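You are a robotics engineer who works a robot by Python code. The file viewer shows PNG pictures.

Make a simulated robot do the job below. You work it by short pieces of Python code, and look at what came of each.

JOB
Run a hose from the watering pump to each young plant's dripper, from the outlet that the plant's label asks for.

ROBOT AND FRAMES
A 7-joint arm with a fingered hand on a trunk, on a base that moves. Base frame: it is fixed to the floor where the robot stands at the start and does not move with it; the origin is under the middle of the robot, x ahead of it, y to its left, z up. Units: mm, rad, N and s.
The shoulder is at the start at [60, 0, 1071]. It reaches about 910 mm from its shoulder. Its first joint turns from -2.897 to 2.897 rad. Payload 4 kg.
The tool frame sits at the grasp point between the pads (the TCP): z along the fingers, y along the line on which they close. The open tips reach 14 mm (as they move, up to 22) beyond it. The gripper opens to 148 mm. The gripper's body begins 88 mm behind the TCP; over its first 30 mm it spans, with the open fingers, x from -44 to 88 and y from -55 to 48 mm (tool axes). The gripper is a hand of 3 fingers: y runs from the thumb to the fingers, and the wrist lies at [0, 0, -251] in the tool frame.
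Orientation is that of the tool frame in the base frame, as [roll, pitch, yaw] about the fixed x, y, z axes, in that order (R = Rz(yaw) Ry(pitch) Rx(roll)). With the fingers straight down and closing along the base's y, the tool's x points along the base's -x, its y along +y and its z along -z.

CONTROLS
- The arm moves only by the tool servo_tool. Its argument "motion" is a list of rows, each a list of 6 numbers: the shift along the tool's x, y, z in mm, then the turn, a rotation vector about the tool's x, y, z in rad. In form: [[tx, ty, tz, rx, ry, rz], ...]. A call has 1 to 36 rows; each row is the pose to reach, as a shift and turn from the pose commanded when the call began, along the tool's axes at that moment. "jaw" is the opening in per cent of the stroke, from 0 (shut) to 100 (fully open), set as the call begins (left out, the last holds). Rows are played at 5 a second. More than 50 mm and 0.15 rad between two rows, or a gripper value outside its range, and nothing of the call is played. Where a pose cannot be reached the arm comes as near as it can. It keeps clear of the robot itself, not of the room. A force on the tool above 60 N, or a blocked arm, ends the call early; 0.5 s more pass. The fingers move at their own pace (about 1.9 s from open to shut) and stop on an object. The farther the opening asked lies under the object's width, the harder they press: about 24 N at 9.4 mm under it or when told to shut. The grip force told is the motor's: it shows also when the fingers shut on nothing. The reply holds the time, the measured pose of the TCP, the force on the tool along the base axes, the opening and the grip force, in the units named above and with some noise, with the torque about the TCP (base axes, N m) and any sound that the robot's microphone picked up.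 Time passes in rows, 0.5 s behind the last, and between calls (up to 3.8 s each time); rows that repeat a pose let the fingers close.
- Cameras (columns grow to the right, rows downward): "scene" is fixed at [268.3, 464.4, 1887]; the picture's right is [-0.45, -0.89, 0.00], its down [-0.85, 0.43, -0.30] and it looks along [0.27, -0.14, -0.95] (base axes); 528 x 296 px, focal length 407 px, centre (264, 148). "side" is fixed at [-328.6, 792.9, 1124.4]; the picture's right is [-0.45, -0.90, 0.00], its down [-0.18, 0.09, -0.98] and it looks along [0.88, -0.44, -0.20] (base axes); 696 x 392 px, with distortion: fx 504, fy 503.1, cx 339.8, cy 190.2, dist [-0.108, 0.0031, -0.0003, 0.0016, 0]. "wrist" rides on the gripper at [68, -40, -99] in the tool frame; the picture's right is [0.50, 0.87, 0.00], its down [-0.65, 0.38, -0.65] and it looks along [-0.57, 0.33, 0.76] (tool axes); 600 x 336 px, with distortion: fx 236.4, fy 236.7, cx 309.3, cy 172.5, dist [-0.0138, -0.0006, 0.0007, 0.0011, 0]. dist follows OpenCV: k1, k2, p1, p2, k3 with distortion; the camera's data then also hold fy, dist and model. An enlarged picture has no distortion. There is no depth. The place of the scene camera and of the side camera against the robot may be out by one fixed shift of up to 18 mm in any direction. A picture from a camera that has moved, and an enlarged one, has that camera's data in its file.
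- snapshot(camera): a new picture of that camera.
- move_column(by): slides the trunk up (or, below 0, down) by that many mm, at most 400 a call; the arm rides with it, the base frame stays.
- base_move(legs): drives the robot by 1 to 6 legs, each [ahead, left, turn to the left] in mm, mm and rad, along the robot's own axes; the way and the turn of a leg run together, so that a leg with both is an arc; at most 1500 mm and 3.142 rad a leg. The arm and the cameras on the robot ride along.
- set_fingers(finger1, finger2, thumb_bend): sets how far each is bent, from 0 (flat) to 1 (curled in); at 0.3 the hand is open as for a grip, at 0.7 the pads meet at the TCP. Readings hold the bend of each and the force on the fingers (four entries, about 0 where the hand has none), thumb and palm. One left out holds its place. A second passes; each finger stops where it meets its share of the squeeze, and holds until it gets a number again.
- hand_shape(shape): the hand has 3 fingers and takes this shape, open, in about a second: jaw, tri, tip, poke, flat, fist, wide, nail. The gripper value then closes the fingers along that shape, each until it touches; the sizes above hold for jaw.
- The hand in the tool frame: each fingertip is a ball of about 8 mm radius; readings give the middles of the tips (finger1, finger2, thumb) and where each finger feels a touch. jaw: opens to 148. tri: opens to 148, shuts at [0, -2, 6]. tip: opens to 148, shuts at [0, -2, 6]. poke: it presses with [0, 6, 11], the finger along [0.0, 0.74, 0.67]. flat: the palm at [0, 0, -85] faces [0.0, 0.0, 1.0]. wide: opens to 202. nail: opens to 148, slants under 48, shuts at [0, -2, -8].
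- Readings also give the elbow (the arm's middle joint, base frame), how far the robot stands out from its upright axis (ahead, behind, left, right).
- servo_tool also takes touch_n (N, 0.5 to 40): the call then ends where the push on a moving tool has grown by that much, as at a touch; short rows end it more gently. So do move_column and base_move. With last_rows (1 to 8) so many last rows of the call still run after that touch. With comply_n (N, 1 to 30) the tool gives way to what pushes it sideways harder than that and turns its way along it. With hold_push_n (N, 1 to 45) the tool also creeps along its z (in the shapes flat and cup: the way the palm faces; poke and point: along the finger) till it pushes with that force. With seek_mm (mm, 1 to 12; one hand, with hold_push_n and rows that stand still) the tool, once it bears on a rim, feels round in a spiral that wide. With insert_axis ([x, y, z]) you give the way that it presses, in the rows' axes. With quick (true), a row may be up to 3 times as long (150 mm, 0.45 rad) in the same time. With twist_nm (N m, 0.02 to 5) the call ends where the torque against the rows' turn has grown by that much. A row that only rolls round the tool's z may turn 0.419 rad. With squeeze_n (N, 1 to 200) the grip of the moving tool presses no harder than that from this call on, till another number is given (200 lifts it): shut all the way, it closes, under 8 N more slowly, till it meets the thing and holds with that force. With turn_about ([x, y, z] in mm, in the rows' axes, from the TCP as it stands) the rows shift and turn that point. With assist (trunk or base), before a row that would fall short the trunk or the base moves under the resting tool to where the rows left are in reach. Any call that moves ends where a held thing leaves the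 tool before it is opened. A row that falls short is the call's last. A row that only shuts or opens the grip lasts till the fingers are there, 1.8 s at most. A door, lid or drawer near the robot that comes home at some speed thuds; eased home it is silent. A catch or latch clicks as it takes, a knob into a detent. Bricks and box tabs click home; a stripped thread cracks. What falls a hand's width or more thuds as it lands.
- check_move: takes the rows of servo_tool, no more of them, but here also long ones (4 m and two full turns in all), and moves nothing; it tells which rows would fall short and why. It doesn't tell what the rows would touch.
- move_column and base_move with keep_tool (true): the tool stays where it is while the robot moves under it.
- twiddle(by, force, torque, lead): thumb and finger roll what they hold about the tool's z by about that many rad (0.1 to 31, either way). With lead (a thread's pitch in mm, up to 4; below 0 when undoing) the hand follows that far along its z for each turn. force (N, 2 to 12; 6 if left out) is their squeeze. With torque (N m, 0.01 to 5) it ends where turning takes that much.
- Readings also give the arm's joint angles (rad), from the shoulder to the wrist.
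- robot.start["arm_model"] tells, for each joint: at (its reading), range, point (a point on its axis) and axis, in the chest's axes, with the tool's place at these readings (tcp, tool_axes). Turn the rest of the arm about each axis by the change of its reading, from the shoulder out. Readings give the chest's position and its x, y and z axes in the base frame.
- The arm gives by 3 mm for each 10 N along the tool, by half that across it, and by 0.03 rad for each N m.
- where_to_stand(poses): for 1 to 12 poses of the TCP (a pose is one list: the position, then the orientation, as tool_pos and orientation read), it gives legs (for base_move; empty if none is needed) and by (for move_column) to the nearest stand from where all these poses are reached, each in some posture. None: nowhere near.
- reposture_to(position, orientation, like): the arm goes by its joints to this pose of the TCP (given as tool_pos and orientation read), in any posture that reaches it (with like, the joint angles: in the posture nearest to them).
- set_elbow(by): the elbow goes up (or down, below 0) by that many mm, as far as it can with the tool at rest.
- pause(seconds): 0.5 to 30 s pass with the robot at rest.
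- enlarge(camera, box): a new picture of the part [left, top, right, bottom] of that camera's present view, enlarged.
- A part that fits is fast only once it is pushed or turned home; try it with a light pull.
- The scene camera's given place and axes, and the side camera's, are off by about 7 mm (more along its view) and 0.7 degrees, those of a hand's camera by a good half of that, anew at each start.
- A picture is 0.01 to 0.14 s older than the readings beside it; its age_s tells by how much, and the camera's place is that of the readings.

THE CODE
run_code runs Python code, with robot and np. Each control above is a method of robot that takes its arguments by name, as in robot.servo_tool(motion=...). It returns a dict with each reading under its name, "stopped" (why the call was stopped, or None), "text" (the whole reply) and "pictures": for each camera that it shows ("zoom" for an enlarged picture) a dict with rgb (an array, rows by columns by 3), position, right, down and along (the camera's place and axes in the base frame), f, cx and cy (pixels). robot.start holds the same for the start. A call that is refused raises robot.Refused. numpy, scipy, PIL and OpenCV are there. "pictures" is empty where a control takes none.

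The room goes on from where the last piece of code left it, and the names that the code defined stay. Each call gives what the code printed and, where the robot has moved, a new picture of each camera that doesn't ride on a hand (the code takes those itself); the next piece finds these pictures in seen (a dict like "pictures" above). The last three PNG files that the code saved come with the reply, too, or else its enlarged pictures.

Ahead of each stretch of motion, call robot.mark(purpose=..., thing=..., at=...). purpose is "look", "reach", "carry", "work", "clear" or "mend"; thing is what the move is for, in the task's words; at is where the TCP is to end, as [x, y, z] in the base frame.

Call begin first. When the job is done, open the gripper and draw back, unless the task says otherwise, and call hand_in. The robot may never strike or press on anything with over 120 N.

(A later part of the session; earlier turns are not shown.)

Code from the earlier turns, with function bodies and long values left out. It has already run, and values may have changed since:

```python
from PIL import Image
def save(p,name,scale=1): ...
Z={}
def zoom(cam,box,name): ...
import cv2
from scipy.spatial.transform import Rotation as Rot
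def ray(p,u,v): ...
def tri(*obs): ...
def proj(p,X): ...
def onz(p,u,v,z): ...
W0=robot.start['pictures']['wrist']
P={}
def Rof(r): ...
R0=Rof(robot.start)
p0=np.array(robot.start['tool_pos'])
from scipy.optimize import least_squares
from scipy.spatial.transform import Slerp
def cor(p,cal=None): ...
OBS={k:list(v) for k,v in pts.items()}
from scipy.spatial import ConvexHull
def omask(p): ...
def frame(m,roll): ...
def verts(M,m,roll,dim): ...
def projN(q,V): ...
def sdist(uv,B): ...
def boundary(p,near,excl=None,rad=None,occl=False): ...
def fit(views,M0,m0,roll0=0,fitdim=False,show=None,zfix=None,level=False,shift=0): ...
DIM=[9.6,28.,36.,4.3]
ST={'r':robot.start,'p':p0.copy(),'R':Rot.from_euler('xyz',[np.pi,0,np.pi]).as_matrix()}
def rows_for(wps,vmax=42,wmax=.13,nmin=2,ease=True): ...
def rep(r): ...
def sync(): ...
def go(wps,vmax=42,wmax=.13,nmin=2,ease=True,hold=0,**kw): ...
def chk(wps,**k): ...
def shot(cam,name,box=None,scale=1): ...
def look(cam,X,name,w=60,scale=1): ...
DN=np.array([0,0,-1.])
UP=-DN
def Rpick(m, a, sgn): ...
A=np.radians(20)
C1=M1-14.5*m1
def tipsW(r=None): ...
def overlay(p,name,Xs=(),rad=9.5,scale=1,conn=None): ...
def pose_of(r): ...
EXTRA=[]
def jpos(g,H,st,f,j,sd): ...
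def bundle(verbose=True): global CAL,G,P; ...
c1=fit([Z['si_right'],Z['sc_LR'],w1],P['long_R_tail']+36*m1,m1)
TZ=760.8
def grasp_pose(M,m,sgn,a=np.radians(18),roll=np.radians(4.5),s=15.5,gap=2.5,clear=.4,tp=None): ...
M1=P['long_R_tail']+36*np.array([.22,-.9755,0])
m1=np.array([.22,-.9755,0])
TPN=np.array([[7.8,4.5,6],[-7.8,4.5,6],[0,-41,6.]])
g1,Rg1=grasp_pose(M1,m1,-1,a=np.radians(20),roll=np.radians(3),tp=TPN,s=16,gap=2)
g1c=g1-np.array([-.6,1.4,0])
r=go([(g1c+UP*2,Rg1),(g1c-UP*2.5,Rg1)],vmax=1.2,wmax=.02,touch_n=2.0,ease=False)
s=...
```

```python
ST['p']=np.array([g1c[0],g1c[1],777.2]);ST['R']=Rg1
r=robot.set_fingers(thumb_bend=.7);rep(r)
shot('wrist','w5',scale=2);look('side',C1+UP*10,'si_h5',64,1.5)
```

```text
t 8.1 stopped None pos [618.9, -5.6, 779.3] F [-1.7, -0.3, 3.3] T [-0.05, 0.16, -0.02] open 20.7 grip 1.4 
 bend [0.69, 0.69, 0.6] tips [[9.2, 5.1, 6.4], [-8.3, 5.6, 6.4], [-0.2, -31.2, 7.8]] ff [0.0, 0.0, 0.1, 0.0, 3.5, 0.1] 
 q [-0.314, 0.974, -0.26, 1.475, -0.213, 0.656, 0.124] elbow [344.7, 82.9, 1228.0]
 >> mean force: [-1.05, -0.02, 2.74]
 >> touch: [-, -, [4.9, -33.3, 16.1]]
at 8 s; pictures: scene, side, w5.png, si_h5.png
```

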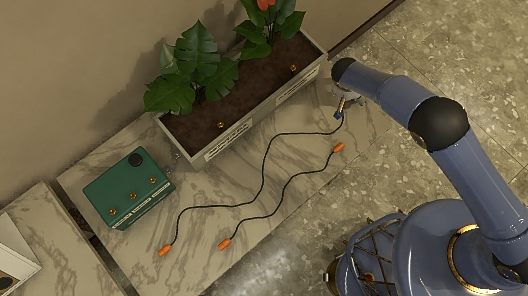

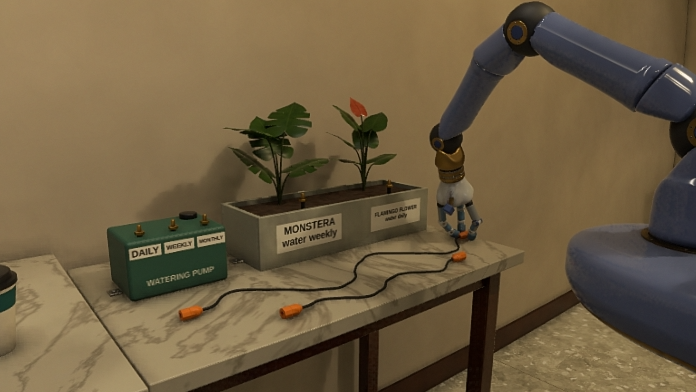

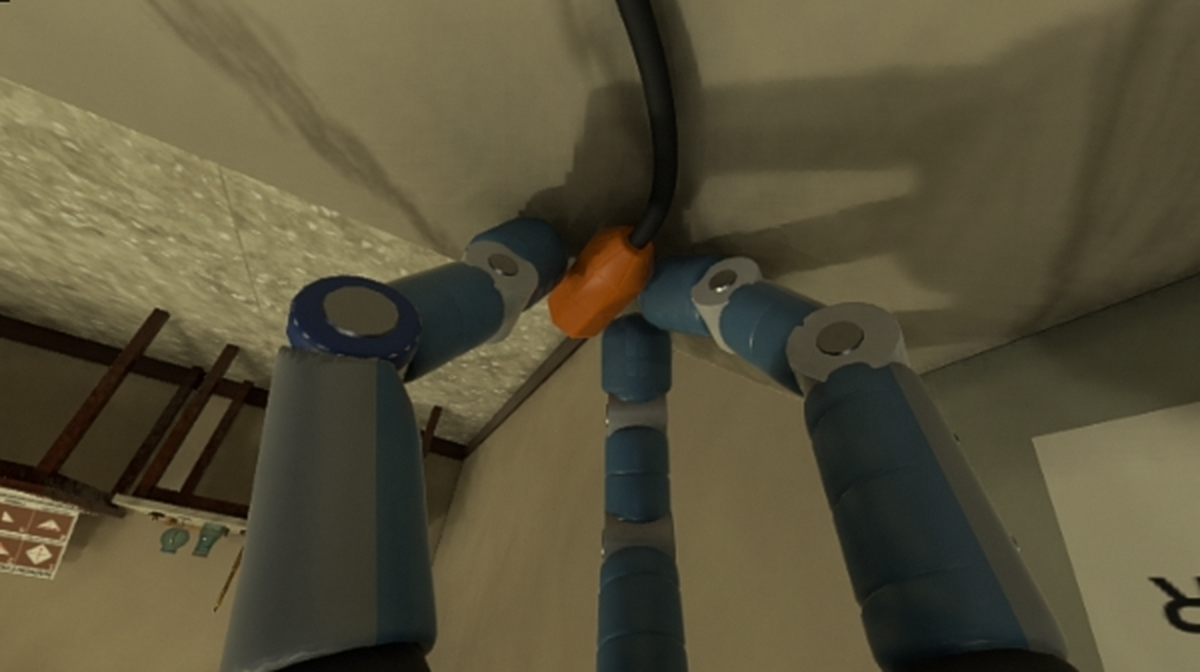

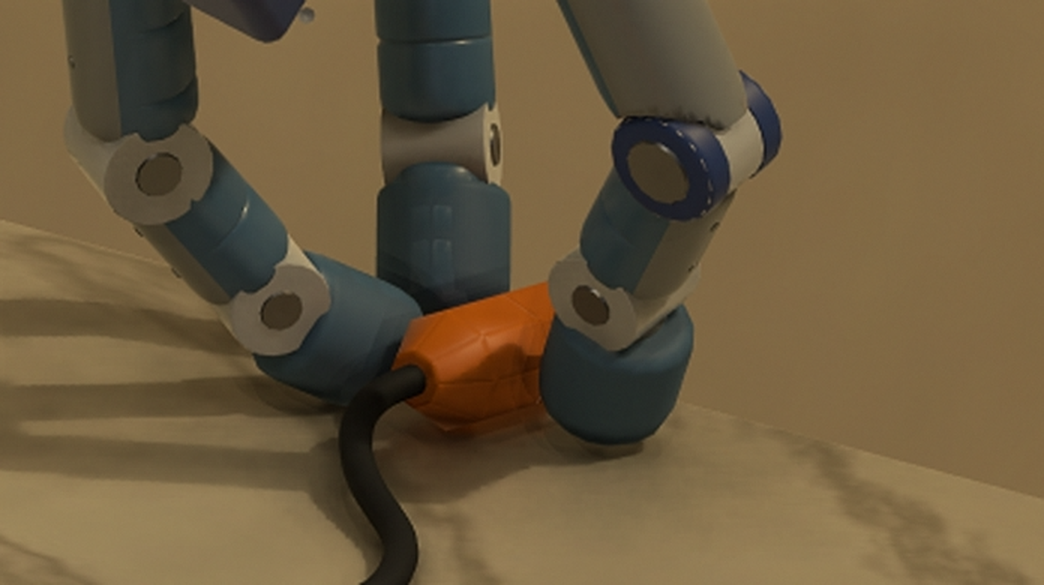

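```python
r=go([(ST['p']+UP*1.5,ST['R'])],nmin=1,hold=3)
shot('wrist','w5',scale=2);look('side',C1+UP*10,'si_h5',64,1.5)
```

```text
t 9.0 stopped None pos [618.9, -5.5, 779.4] F [-0.3, 0.1, 1.8] T [-0.05, 0.06, -0.01] open 20.4 grip 0.3 
 bend [0.69, 0.69, 0.6] tips [[9.2, 5.1, 6.4], [-8.3, 5.6, 6.4], [0.5, -28.9, 8.0]] ff [0.1, 0.0, 0.1, 0.1, 1.2, 0.1] 
 q [-0.314, 0.972, -0.26, 1.48, -0.213, 0.651, 0.126] elbow [345.2, 81.2, 1233.6]
 >> mean force: [-0.32, -0.03, 1.29]
 >> touch: [-, -, [3.7, -31.7, 15.5]]
 >> joints allow a turn about the tool's z of: [3.665, -3.665]
 rows 4 err [-0.6  0.8  0.7] mrad [ 0.9  3.2 -1.6]
at 9 s; pictures: scene, side, w5.png, si_h5.png
```

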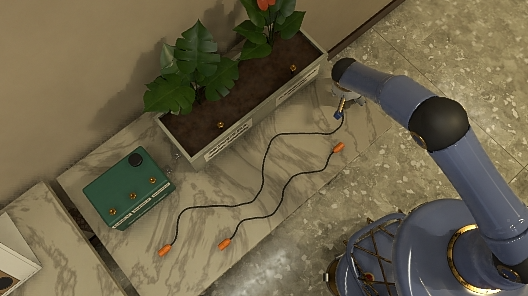

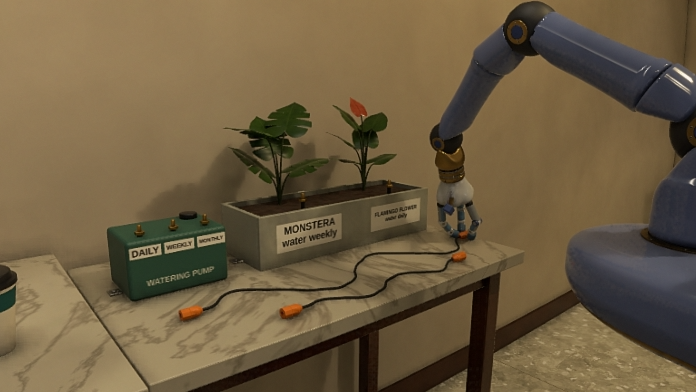

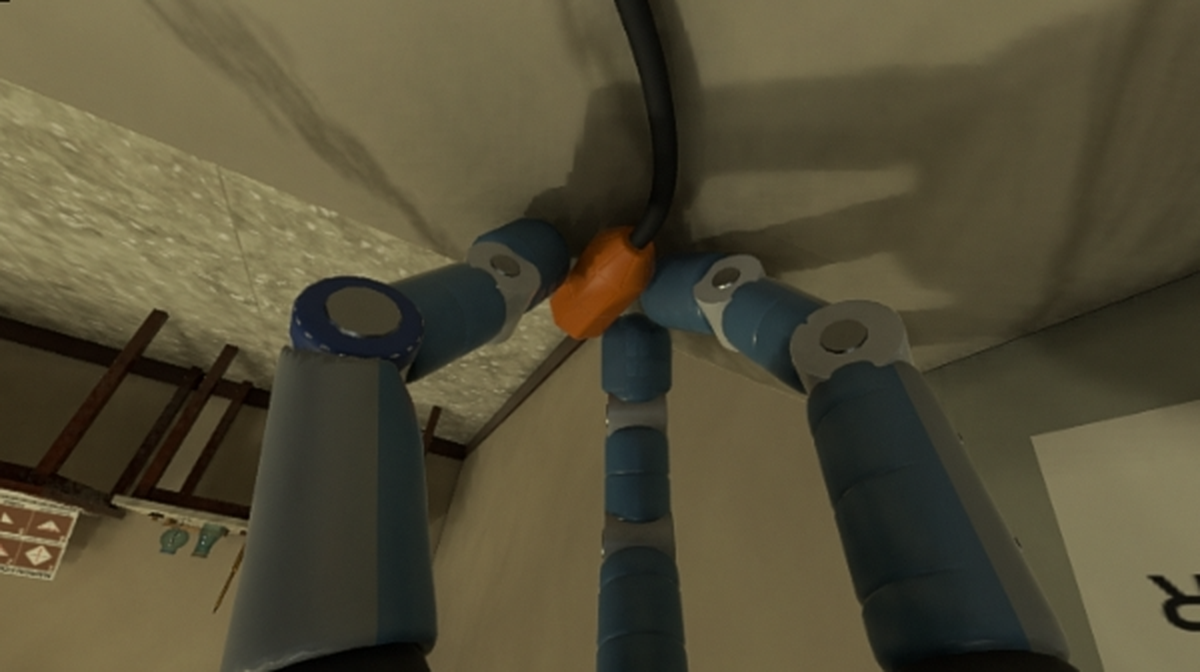

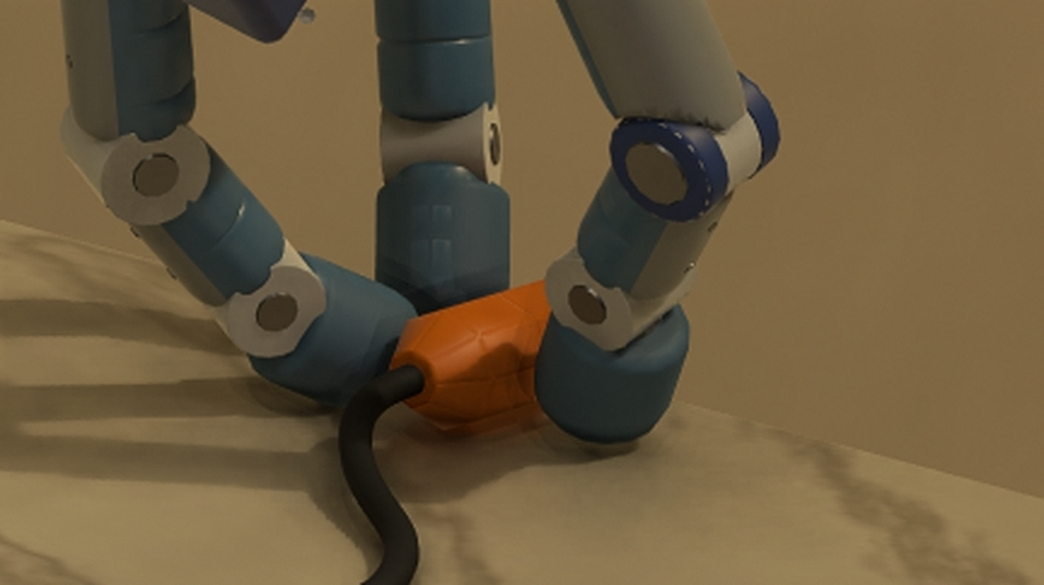

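```python
r=robot.set_fingers(thumb_bend=.8);rep(r)
shot('wrist','w5',scale=2);look('side',C1+UP*10,'si_h5',64,1.5)
```

```text
t 10.3 stopped None pos [618.9, -4.3, 780.7] F [1.8, 0.4, 4.2] T [-0.01, 0.1, -0.02] open 15.8 grip 14.4 
 bend [0.7, 0.69, 0.64] tips [[8.3, 4.5, 6.3], [-10.3, 2.4, 5.4], [0.1, -25.8, 10.5]] ff [6.8, 5.3, 0.1, 0.0, 16.5, 0.1] 
 q [-0.314, 0.97, -0.26, 1.477, -0.213, 0.654, 0.124] elbow [345.2, 81.2, 1233.6]
 >> mean force: [-0.36, -0.09, 2.95]
 >> touch: [[7.9, -2.0, 6.4], [-10.5, -2.6, 13.1], [1.1, -23.4, 12.1]]
at 10 s; pictures: scene, side, w5.png, si_h5.png
```

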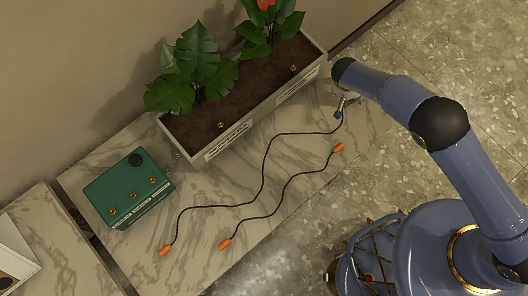

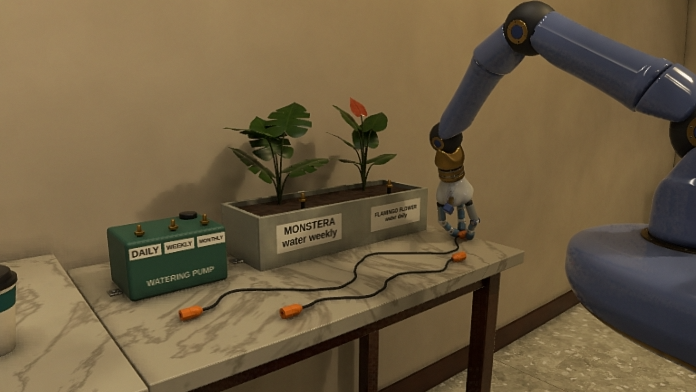

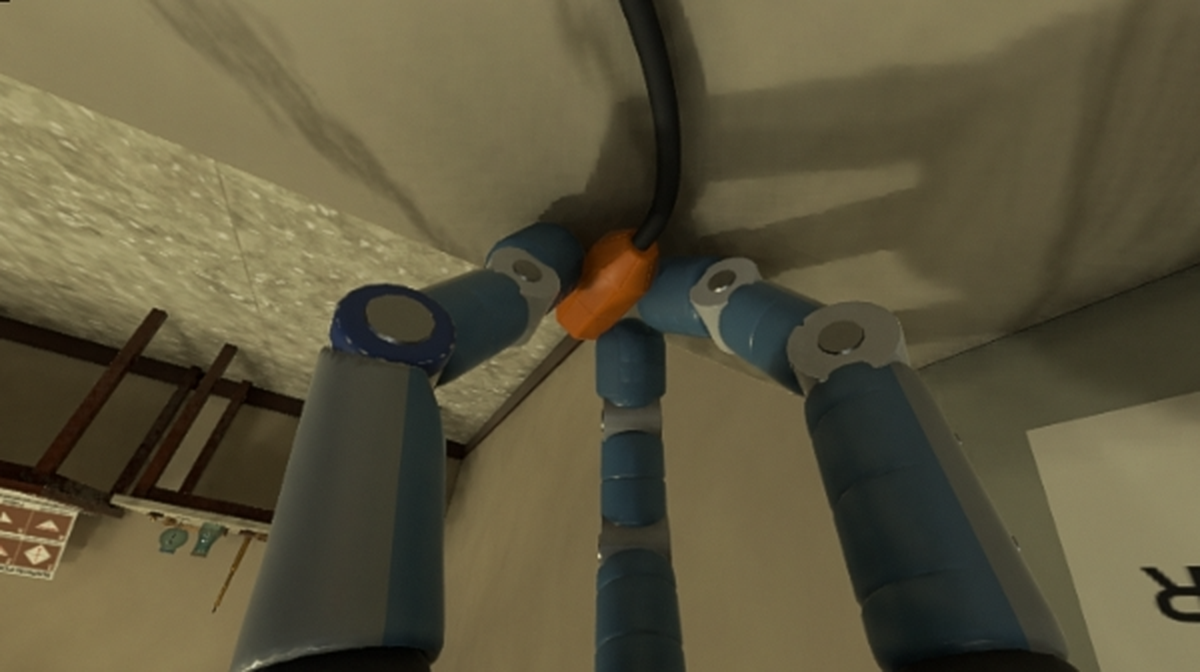

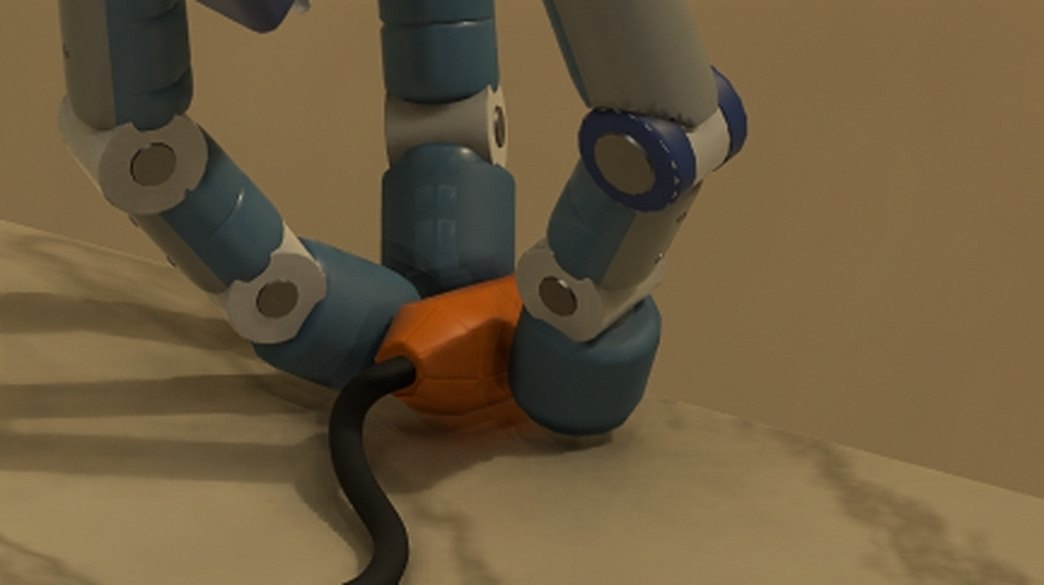

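```python
robot.mark(purpose='carry',thing='long hose, dripper end',at=[705,143,930])
r=go([(ST['p']+np.array([-2,8,32]),ST['R'])],vmax=12)
shot('wrist','w6',scale=2);look('side',np.array(r['tool_pos'])+[-12,0,-5],'si_h6',64,1.5)
```

```text
t 11.3 stopped None pos [615.9, 2.7, 811.3] F [0.3, 0.0, 0.9] T [0.01, 0.01, 0.01] open 15.9 grip 10.6 
 bend [0.7, 0.69, 0.64] tips [[7.8, 1.6, 5.1], [-9.8, 2.2, 5.5], [0.6, -28.0, 10.5]] ff [5.7, 4.7, 0.0, 0.0, 10.8, 0.1] 
 q [-0.332, 0.901, -0.262, 1.499, -0.215, 0.702, 0.12] elbow [332.7, 84.1, 1254.5]
 >> touch: [[8.2, -3.3, 8.2], [-10.1, -3.7, 13.5], [1.2, -21.7, 11.0]]
 >> joints allow a turn about the tool's z of: [3.665, -3.665]
 rows 3 err [-1.6  1.   0.6] mrad [ 4.1  2.9 -1.3]
at 11 s; pictures: scene, side, w6.png, si_h6.png
```

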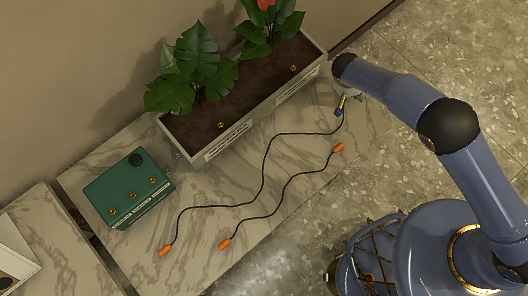

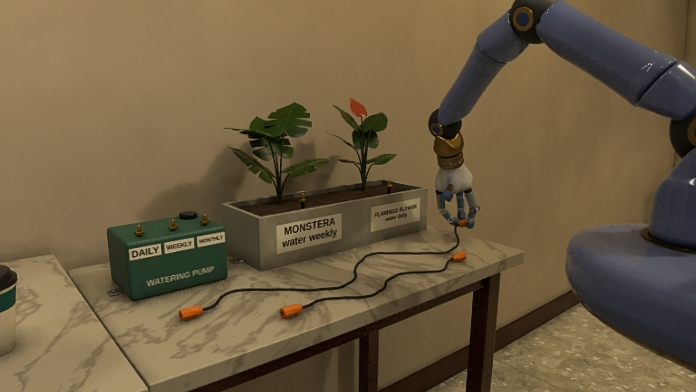

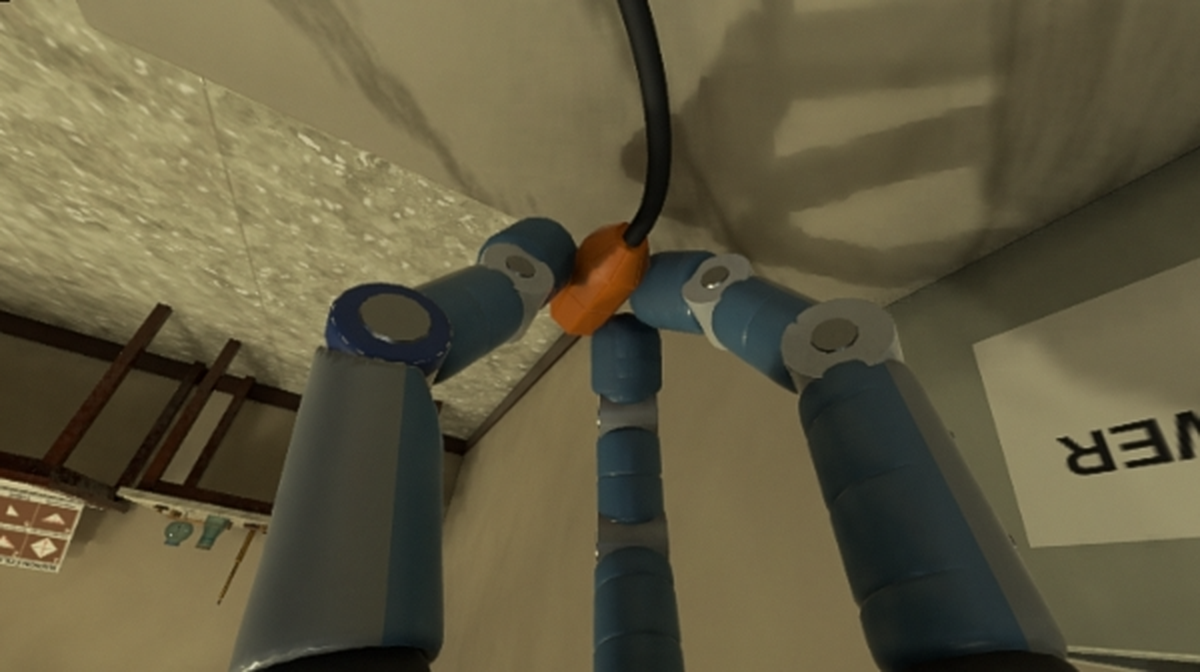

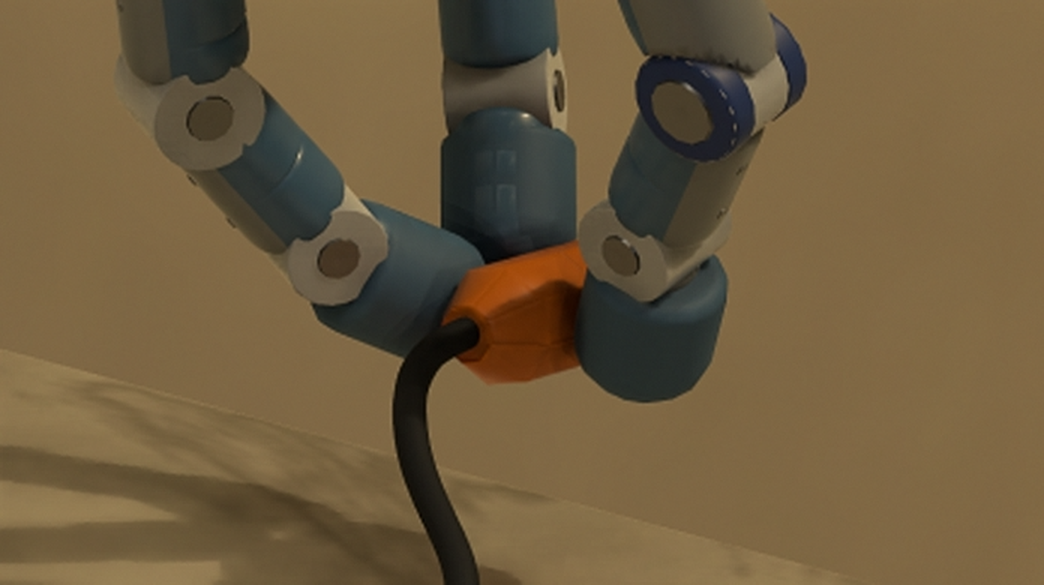

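```python
WR=np.array([.5,.866,0]);WA=np.array([-.5664,.3270,.7565]);WA/=np.linalg.norm(WA);WD=np.cross(WA,WR)
def at_pose(p,pt,Rt):
    # wrist picture with the camera put at its nominal mount on the given tool pose
    q=dict(p);q['position']=pt+Rt@np.array([68.,-39.5,-99.3]);q['right']=Rt@WR;q['down']=Rt@WD;q['along']=Rt@WA;q['Rt']=Rt;q['pt']=pt;return q
def boundary(p,near,rad=None):
    m=omask(p);n,lab,st,cen=cv2.connectedComponentsWithStats(m);keep=np.zeros_like(m)
    for i in range(1,n):
        if st[i,4]>25 and np.linalg.norm(cen[i]-near)<rad: keep[lab==i]=1
    cs,_=cv2.findContours(keep,cv2.RETR_EXTERNAL,cv2.CHAIN_APPROX_NONE)
    return np.vstack([c[:,0,:] for c in cs]).astype(float)
def fit2(views,M0,m0,show=None,shift=1.,skipblue=True,prior=.02,thr=None):
    m0=np.array(m0,float);m0/=np.linalg.norm(m0);a0,b0=frame(m0,0);Q=[cor(p) for p in views];Bs=[]
    for p,q in zip(views,Q):
        c=M0-m0*18;s=q['f']/((c-q['position'])@q['along'])
        B=boundary(p,proj(q,c),rad=26*s);B=B[sdist(B,B)>-max(1.0,.2*s)]
        if skipblue:
            im=np.asarray(p['rgb']).astype(int);cen=B.mean(0);d=B-cen;d/=np.linalg.norm(d,axis=1)[:,None]
            o=(B+d*max(3,1.0*s)).round().astype(int);o[:,0]=o[:,0].clip(0,im.shape[1]-1);o[:,1]=o[:,1].clip(0,im.shape[0]-1)
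            col=im[o[:,1],o[:,0]];B=B[~(col[:,2]>.78*col[:,0])]
        B=B[np.linspace(0,len(B)-1,min(len(B),100)).astype(int)];Bs.append((B,s))
    def un(x):
        m=m0+a0*x[3]+b0*x[4];return M0+x[:3],m/np.linalg.norm(m),x[5]
    def res(x):
        M,m,ro=un(x);V=verts(M,m,ro,DIM);r=[]
        for i,(q,(B,s)) in enumerate(zip(Q,Bs)):
            o=x[6+2*i:8+2*i];r+=list((sdist(projN(q,V)+o*s,B)+.5)/s*np.sqrt(30/len(B)));r+=list(o/shift*.6)
        return np.array(r+list(x[:3]*prior)+list(x[3:5]*1.))
    best=min((least_squares(res,np.r_[0,0,0,0,0,ro,np.zeros(2*len(views))],loss='soft_l1',f_scale=.4) for ro in(0,.26,-.26)),key=lambda s:s.cost)
    M,m,ro=un(best.x)
    if show:
        ims=[]
        for i,(p,q,(B,s)) in enumerate(zip(views,Q,Bs)):
            uv=projN(q,verts(M,m,ro,DIM))+best.x[6+2*i:8+2*i]*s;c=uv.mean(0);k=500/(62*s)
            T_=np.array([[k,0,250-k*c[0]],[0,k,250-k*c[1]]]);im=cv2.warpAffine(np.ascontiguousarray(p['rgb']).astype('uint8'),T_,(500,500),flags=cv2.INTER_CUBIC)
            f=lambda a:((a-c)*k+250).round().astype(np.int32)
            cv2.polylines(im,[f(uv[ConvexHull(uv).vertices])],True,(0,255,255),1)
            for b in f(B): cv2.circle(im,(int(b[0]),int(b[1])),1,(255,0,255),-1)
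            ims.append(im)
        Image.fromarray(np.hstack(ims)).save(show)
    print('mouth',M,'axis',np.round(m,3).tolist(),'roll %.0f'%np.degrees(ro),'cost %.2f'%best.cost,'shifts',best.x[6:])
    print(' in tool: mouth',ST['R'].T@(M-ST['p']),'axis',np.round(ST['R'].T@m,3).tolist())
    return M,m,ro
wz6=shot('wrist','wz6',[250,90,360,190],0)
mt=np.array([-np.cos(A),0,np.sin(A)]);Mt=np.array([0,-12.5,9.5])+16*mt
c=fit2([at_pose(wz6,ST['p'],ST['R']),Z['si_h6']],ST['p']+ST['R']@Mt,ST['R']@mt,show='f1.png')
```

```text
mouth [608.7 -18.2 799.4] axis [0.266, -0.961, -0.078] roll -28 cost 9.83 shifts [ 0.  -0.1  0.1 -0.6]
 in tool: mouth [-12.8 -13.6  15.9] axis [-0.908, 0.044, 0.416]
at 11 s; pictures: f1.png
```

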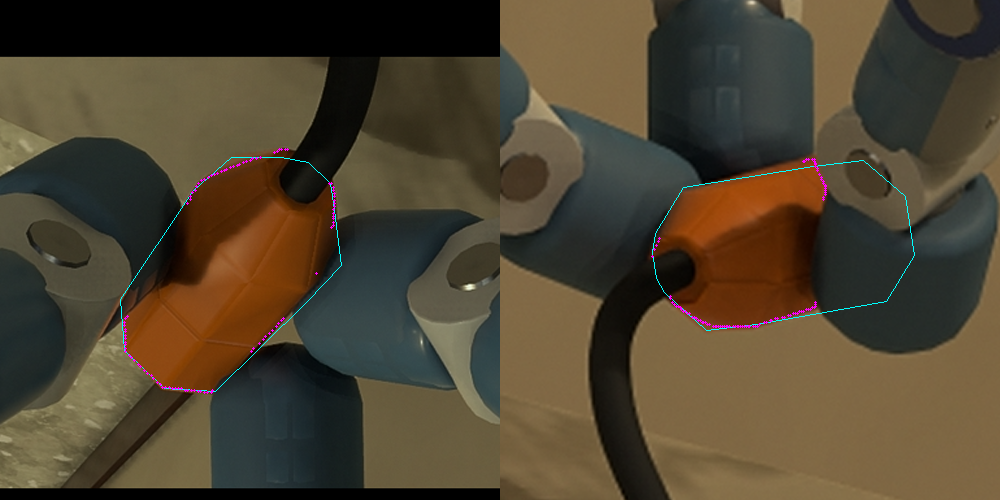

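```python
def Rins(mt,psi):
    mt=np.array(mt,float);mt/=np.linalg.norm(mt);z=np.array([0,0,1.]);h=z-mt*(z@mt);h/=np.linalg.norm(h)
    H=np.array([np.cos(psi),np.sin(psi),0]);return np.array([DN,H,np.cross(DN,H)]).T@np.array([mt,h,np.cross(mt,h)])
def slerp(Ra,Rb,t): return Slerp([0,1],Rot.from_matrix([Ra,Rb]))(t).as_matrix()
mt=np.array([-.925,.03,.38]);Mt=np.array([-13.5,-13.5,15])
PSI=np.radians(25);Ri=Rins(mt,PSI);N=P['flam_tip'];pe=N+UP*13-Ri@Mt
Ra=ST['R'];pa=ST['p']
wps=[(np.array([620,35,885]),slerp(Ra,Ri,.3)),(np.array([655,95,945]),slerp(Ra,Ri,.72)),(pe+np.array([-10,-6,12]),slerp(Ra,Ri,.97)),(pe,Ri)]
print(pe);chk(wps,vmax=30,wmax=.12)
rows,_,_=rows_for(wps,vmax=30,wmax=.12);nn=np.array([.975,.222,0])
for w in rows:
    p=pa+Ra@np.array(w[:3]);R=Ra@Rot.from_rotvec(w[3:]).as_matrix()
    print(p,[ (round((p+R@np.array(k))@nn-705.7),round((p+R@np.array(k))[2])) for k in([-39,22,-40],[39,22,-40],[68,-40,-99],[0,0,-251],Mt)])
```

```text
[713.7 126.2 932.9]
17 every row is in reach
fingertips at the last pose, as now bent (base frame): [[721.0, 128.0, 939.0], [715.0, 126.0, 922.0], [710.0, 157.0, 931.0]]
[617.6   4.9 820. ] [(-86, 872), (-81, 848), (-145, 890), (-119, 1058), (-116, 809)]
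[617.8  11.6 837.9] [(-89, 888), (-78, 871), (-141, 914), (-128, 1081), (-114, 824)]
[618.3  18.6 854.6] [(-92, 902), (-75, 893), (-138, 935), (-138, 1099), (-112, 839)]
[619.   26.  869.8] [(-96, 915), (-73, 913), (-135, 956), (-149, 1114), (-110, 852)]
[619.9  33.7 883.1] [(-99, 924), (-71, 930), (-132, 973), (-161, 1125), (-107, 864)]
[621.4  42.1 895.3] [(-101, 932), (-69, 946), (-129, 990), (-173, 1132), (-103, 875)]
[624.8  51.4 907.9] [(-101, 940), (-66, 962), (-125, 1006), (-183, 1138), (-96, 886)]
[629.5  61.2 919.9] [(-99, 947), (-61, 976), (-120, 1021), (-193, 1141), (-88, 898)]
[635.5  71.1 930.6] [(-96, 952), (-56, 989), (-114, 1034), (-201, 1140), (-79, 908)]
[642.3  80.7 938.9] [(-92, 954), (-51, 998), (-108, 1044), (-208, 1136), (-68, 916)]
[649.7  89.6 943.9] [(-87, 953), (-46, 1003), (-102, 1050), (-215, 1126), (-57, 921)]
[657.6  97.3 945. ] [(-81, 948), (-40, 1004), (-97, 1052), (-221, 1112), (-46, 923)]
[667.8 103.4 945. ] [(-73, 942), (-34, 1003), (-89, 1052), (-223, 1095), (-32, 923)]
[680.5 109.1 945. ] [(-62, 935), (-25, 1001), (-80, 1051), (-223, 1077), (-17, 924)]
[694.9 115.7 944.9] [(-48, 929), (-14, 999), (-69, 1049), (-219, 1059), (1, 926)]
[706.9 122.1 942.7] [(-36, 923), (-5, 994), (-60, 1045), (-213, 1044), (16, 924)]
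[713.7 126.2 932.9] [(-28, 911), (1, 984), (-54, 1035), (-209, 1028), (24, 915)]
at 11 s; pictures: scene, side
```

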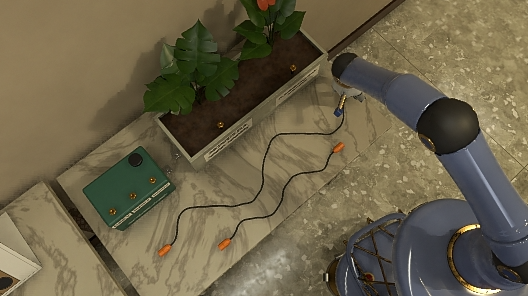

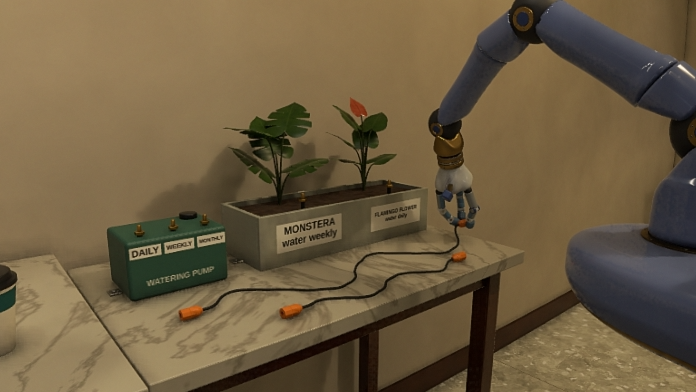

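```python
for k in('flam','mons','weekly','daily'):
    look('side',P[k+'_tip']-UP*5,'si_n_'+k,50,0);look('scene',P[k+'_tip']-UP*5,'sc_n_'+k,40,0)
robot.mark(purpose='carry',thing='long hose to the flamingo flower dripper',at=pe.tolist())
r=go(wps,vmax=30,wmax=.12)
shot('wrist','wz7',[220,70,400,230],1.5);look('side',N+UP*20,'si_h7',64,1.5);look('scene',N+UP*20,'sc_h7',60,1.5)
```

```text
t 15.2 stopped None pos [712.5, 126.1, 934.2] F [-0.2, 1.0, 0.4] T [-0.04, -0.02, 0.05] open 14.9 grip 10.3 
 bend [0.7, 0.7, 0.64] tips [[8.0, 0.8, 4.5], [-9.7, 2.0, 4.7], [-0.2, -27.0, 10.7]] ff [5.4, 4.7, 0.0, 0.1, 10.0, 0.1] 
 q [0.813, 1.382, 1.307, 1.89, 0.354, -0.572, -0.007] elbow [317.0, -215.7, 1124.2]
 >> touch: [[8.1, -4.9, 7.0], [-9.9, -4.3, 12.9], [-0.2, -23.3, 9.8]]
 >> joints allow a turn about the tool's z of: [3.84, -6.283]
 rows 17 err [-1.2 -0.1  1.3] mrad [-2.1  3.4 -3.2]
at 15 s; pictures: scene, side, wz7.png, si_h7.png, sc_h7.png
```

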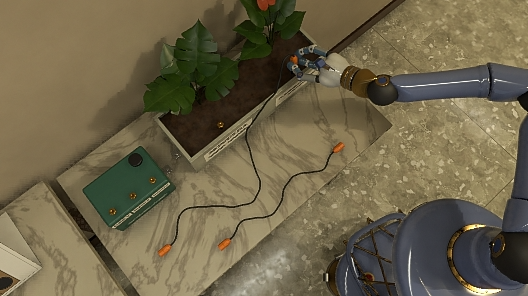

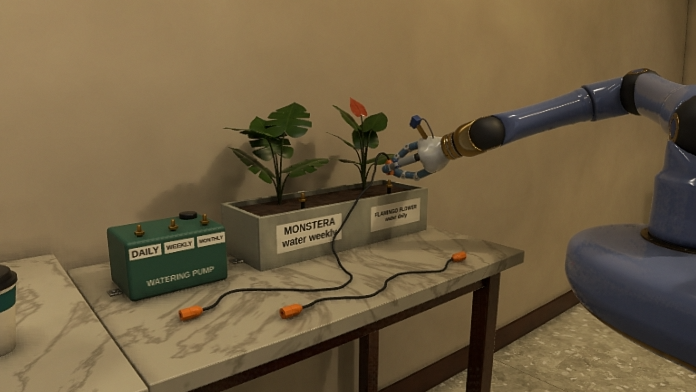

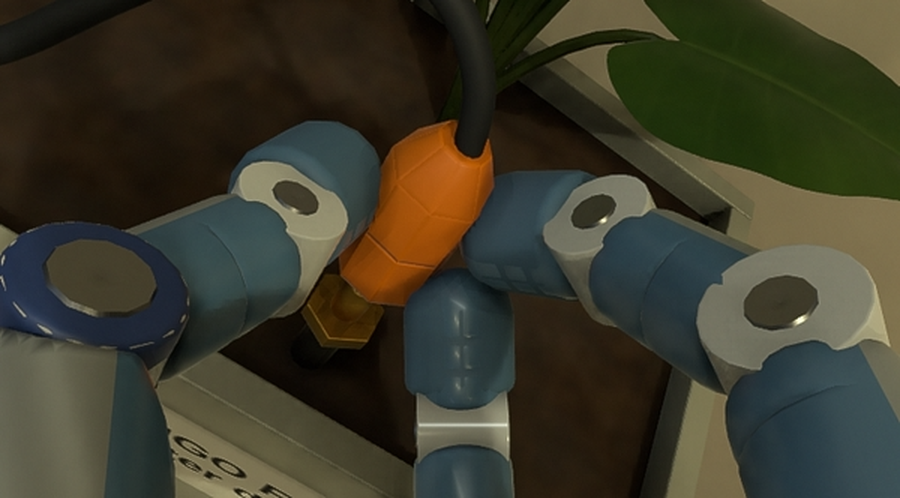

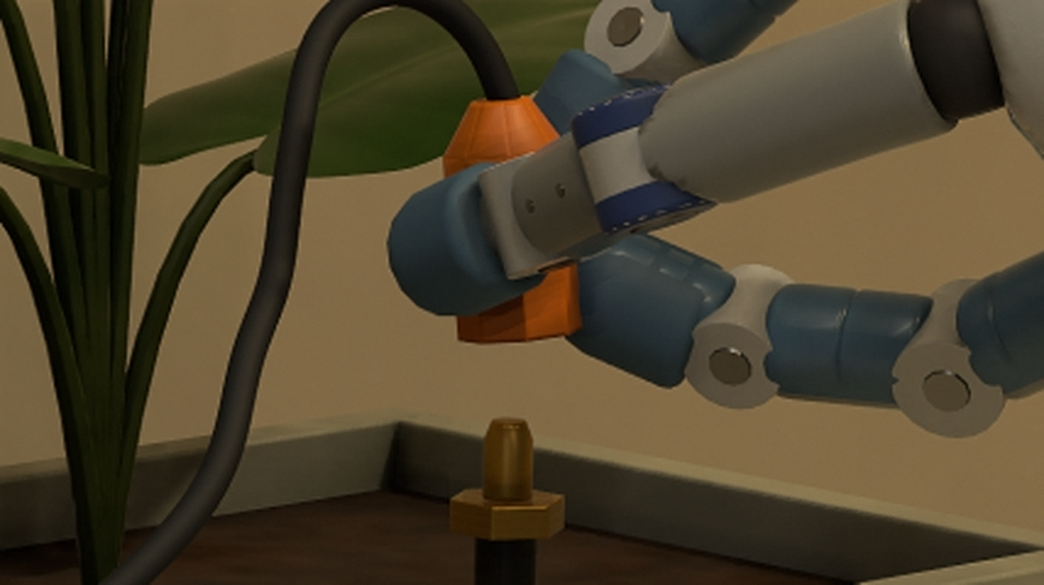

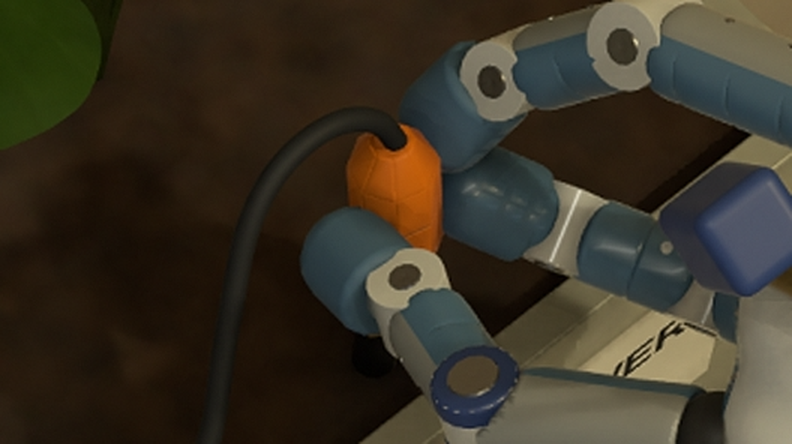

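```python
def crop(p,X,mmw=30,px=300):
    q=cor(p);c=proj(q,X);s=q['f']/((X-q['position'])@q['along']);k=px/(mmw*s)
    T_=np.array([[k,0,px/2-k*c[0]],[0,k,px/2-k*c[1]]]);im=cv2.warpAffine(np.ascontiguousarray(p['rgb']).astype('uint8'),T_,(px,px),flags=cv2.INTER_CUBIC)
    im=np.clip(im*1.5,0,255).astype('uint8')
    o=dict(p);o.update(rgb=im,f=p['f']*k,cx=k*(p['cx']-c[0])+px/2,cy=k*(p['cy']-c[1])+px/2);return o
def draw_nip(p,X):
    q=cor(p);im=p['rgb'].copy();t=np.linspace(0,6.283,30);ring=np.c_[np.cos(t),np.sin(t),0*t]
    for rr,dz in((2.5,0),(3.9,-12),(9.2,-12)):
        for uv in projN(q,X+ring*rr+UP*dz): cv2.circle(im,(int(round(uv[0])),int(round(uv[1]))),1,(0,255,255),-1)
    return im
CR={}
for k in('flam','mons','weekly','daily'):
    for c in('si','sc'): CR[c,k]=crop(Z[c+'_n_'+k],P[k+'_tip']-UP*7)
Image.fromarray(np.vstack([np.hstack([draw_nip(CR[c,k],P[k+'_tip']) for k in('flam','mons','weekly','daily')]) for c in('si','sc')])).save('n.png')
Image.fromarray(np.vstack([np.hstack([CR[c,k]['rgb'] for k in('flam','mons','weekly','daily')]) for c in('si','sc')])).save('n0.png')
for k in('flam','mons','weekly','daily'): print(k,[(proj(cor(CR[c,k]),P[k+'_tip']),proj(cor(CR[c,k]),P[k+'_tip']-UP*12)) for c in('si','sc')])
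```

```text
flam [(array([151.5,  81.1]), array([149. , 199.1])), (array([154.8, 115.3]), array([146.6, 174.5]))]
mons [(array([149.1,  81.4]), array([150.6, 198.9])), (array([142.7, 124.7]), array([155.2, 167.9]))]
weekly [(array([145.5,  82.1]), array([153.2, 198.3])), (array([128.1, 136.4]), array([165.4, 159.6]))]
daily [(array([144.6,  82.3]), array([153.9, 198.2])), (array([124.8, 138.9]), array([167.8, 157.8]))]
at 15 s; pictures: n.png, n0.png
```

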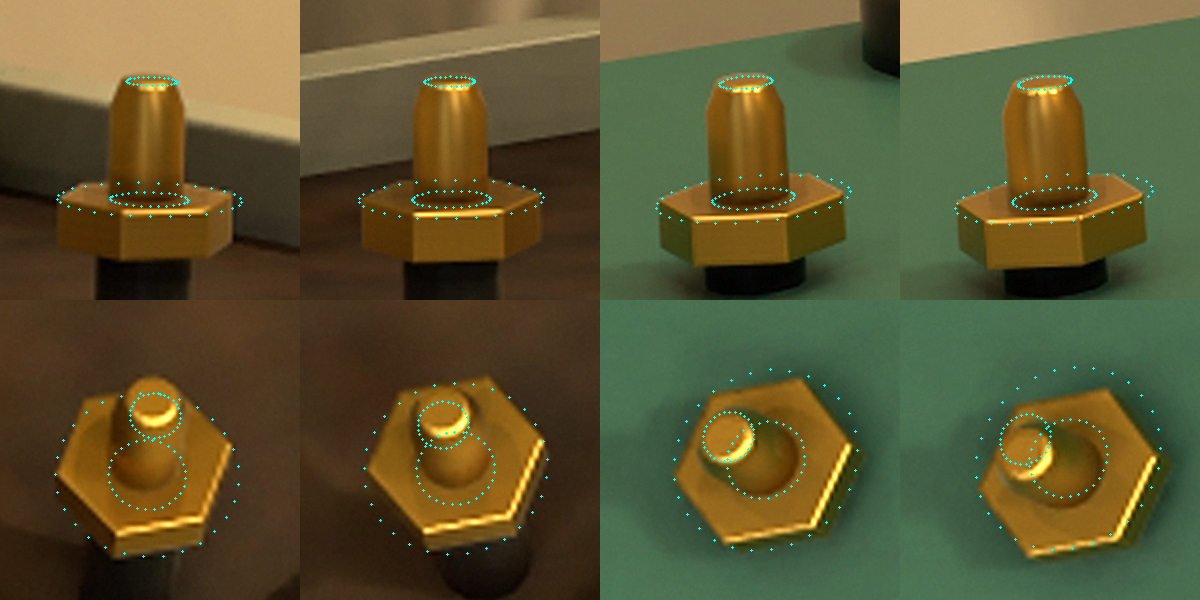

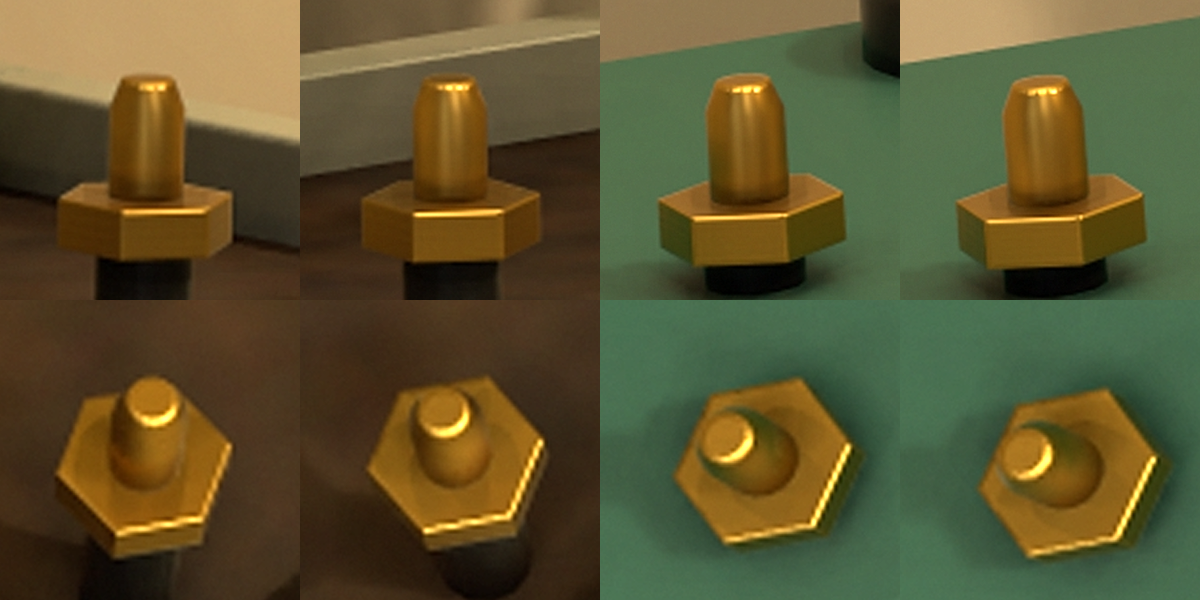

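```python
for k,a,b in(('flam',(149,80),(153,100)),('mons',(150,81),(142,111)),('weekly',(144,81),(128,139)),('daily',(142,82),(125,154))):
    OBS[k+'_tip']=[(CR['si',k],*a),(CR['sc',k],*b)]+OBS[k+'_tip'][2:]
EXTRA.append(('pl_FRbot',2,760.5,.5))
bundle(False)
NIP={k:tri(*[(cor(p),u,v) for p,u,v in OBS[k+'_tip'][:2]]) for k in('flam','mons','weekly','daily')};print(NIP);NIP={k:v[0] for k,v in NIP.items()}
w7=at_pose(Z['wz7'],ST['p'],ST['R'])
c=fit2([w7,Z['si_h7'],Z['sc_h7']],ST['p']+ST['R']@Mt,DN,show='f1.png',shift=.5)
print('side tail',tri((cor(Z['si_h7']),503/1.5,99/1.5),(cor(Z['sc_h7']),395/1.5,139/1.5)),tri((cor(Z['si_h7']),503/1.5,99/1.5),(cor(w7),472/1.5,147/1.5)))
print('hex by wrist',onz(cor(w7),343/1.5,308/1.5,NIP['flam'][2]-12))
Image.fromarray(draw_nip(crop(w7,NIP['flam'],50,500),NIP['flam'])).save('n.png')
```

```text
{'scene': array([ -6.8,   6.6,  13.3,   0.3,  -1.8, -13.4]), 'side': array([ 8.5, -1.3, -6.7, -2.8, -1.7,  2.1]), 'wrist': array([-3.6, -4.3,  1.9,  7.3,  2.5,  0.6])} [0.6 2.2 2.4] [ 66.4 -46.5  78.4 -14.1  59.4 -44.4  53.  -10.5   8.4   6.8   1.6  -1.5
  62.2 -46.3  47.9 -14.6] 36.23590671888026
{'flam': (array([717.3, 141.9, 901.8]), [0.1, 0.1]), 'mons': (array([659.8, 394.5, 901.5]), [0.1, 0.1]), 'weekly': (array([593. , 675.8, 890.6]), [0.1, 0.1]), 'daily': (array([579.3, 736.1, 890.6]), [0.0, 0.0])}
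mouth [716.  142.6 915.3] axis [-0.047, -0.049, -0.998] roll 38 cost 9.84 shifts [-0.3 -0.6  0.2 -0.4  0.1  0.1]
 in tool: mouth [-13.3 -13.4  15. ] axis [-0.946, 0.055, 0.32]
side tail (array([718.1, 143.7, 951.3]), [0.1, 0.1]) (array([717.8, 144.1, 951.4]), [0.1, 0.1])
hex by wrist [717.5 143.7 889.8]
at 15 s; pictures: f1.png, n.png
```

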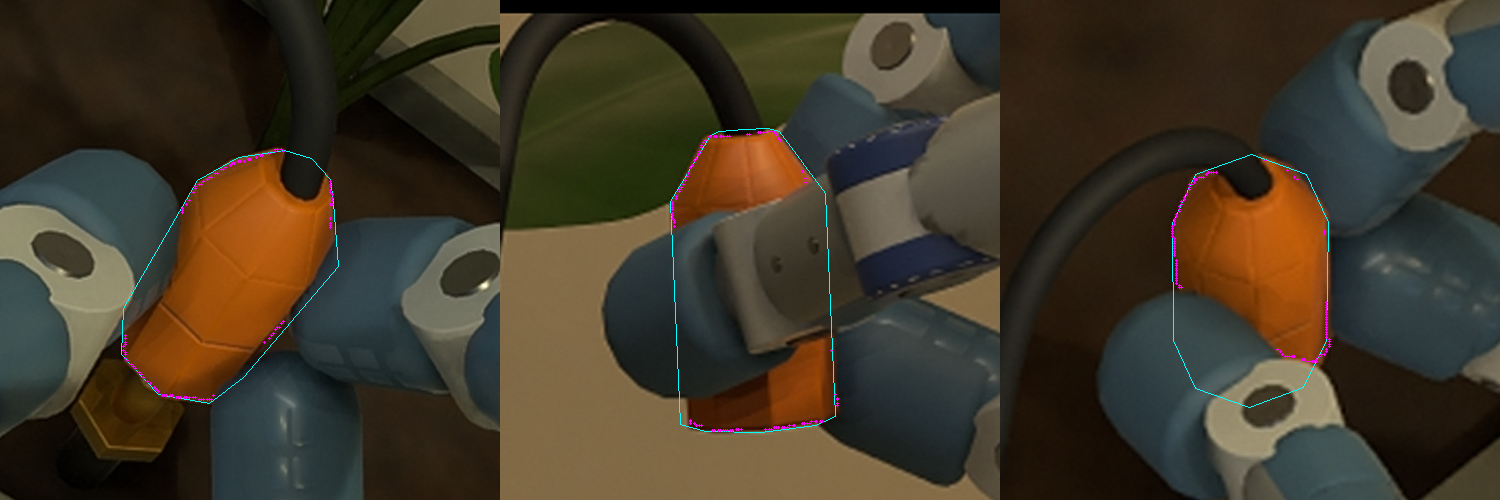

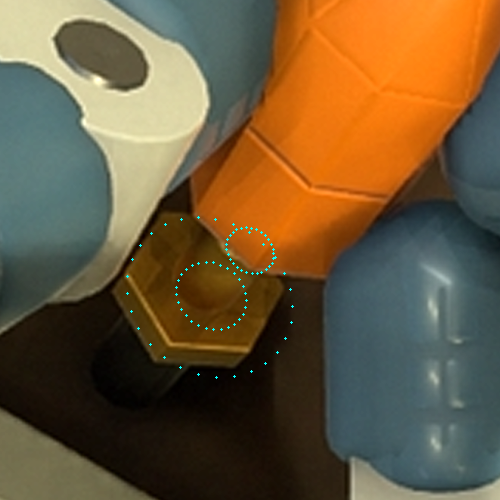

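```python
def align(M,m,target):
    m=np.array(m,float);m/=np.linalg.norm(m);ax=np.cross(m,DN);dR=Rot.from_rotvec(ax/max(np.linalg.norm(ax),1e-9)*np.arcsin(np.linalg.norm(ax))).as_matrix()
    Mt=ST['R'].T@(np.array(M)-ST['p']);R=dR@ST['R'];return np.array(target)-R@Mt,R,Mt
N=NIP['flam']
pn,Rn,Mt=align([715.6,141.6,915.3],[-.066,-.06,-1],N+UP*2)
r=go([(pn,Rn)],vmax=5,wmax=.04,hold=1)
shot('wrist','wz8',[250,90,360,200],0);look('side',N+UP*15,'si_h8',56,1.5);look('scene',N+UP*15,'sc_h8',44,1.5)
DIM=[9.4,28.,36.,4.3]
w8=at_pose(Z['wz8'],ST['p'],ST['R'])
c=fit2([w8,Z['si_h8'],Z['sc_h8']],N+UP*2,DN,show='f1.png',shift=.4);print(c[0]-N)
```

```text
t 16.2 stopped None pos [714.3, 124.7, 921.0] F [0.0, -0.1, -0.5] T [-0.03, -0.01, -0.01] open 14.9 grip 10.5 
 bend [0.7, 0.7, 0.64] tips [[8.0, 0.8, 4.5], [-9.7, 2.0, 4.7], [-0.2, -27.0, 10.7]] ff [5.3, 4.7, 0.0, 0.1, 10.1, 0.0] 
 q [0.853, 1.545, 1.346, 1.895, 0.171, -0.586, 0.003] elbow [307.6, -230.8, 1068.8]
 >> touch: [[7.8, -5.0, 7.2], [-9.7, -4.5, 12.6], [-0.2, -23.5, 9.6]]
 >> joints allow a turn about the tool's z of: [3.84, -6.283]
 rows 4 err [-0.  -0.8  0.7] mrad [ 2.5  1.2 -3.4]
mouth [716.7 142.7 904.4] axis [-0.004, -0.001, -1.0] roll 37 cost 4.48 shifts [-0.2 -0.5  0.3 -0.3  0.1  0.1]
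 in tool: mouth [-13.1 -13.7  13.9] axis [-0.953, 0.057, 0.296]
[-0.6  0.7  2.6]
at 16 s; pictures: scene, side, si_h8.png, sc_h8.png, f1.png
```

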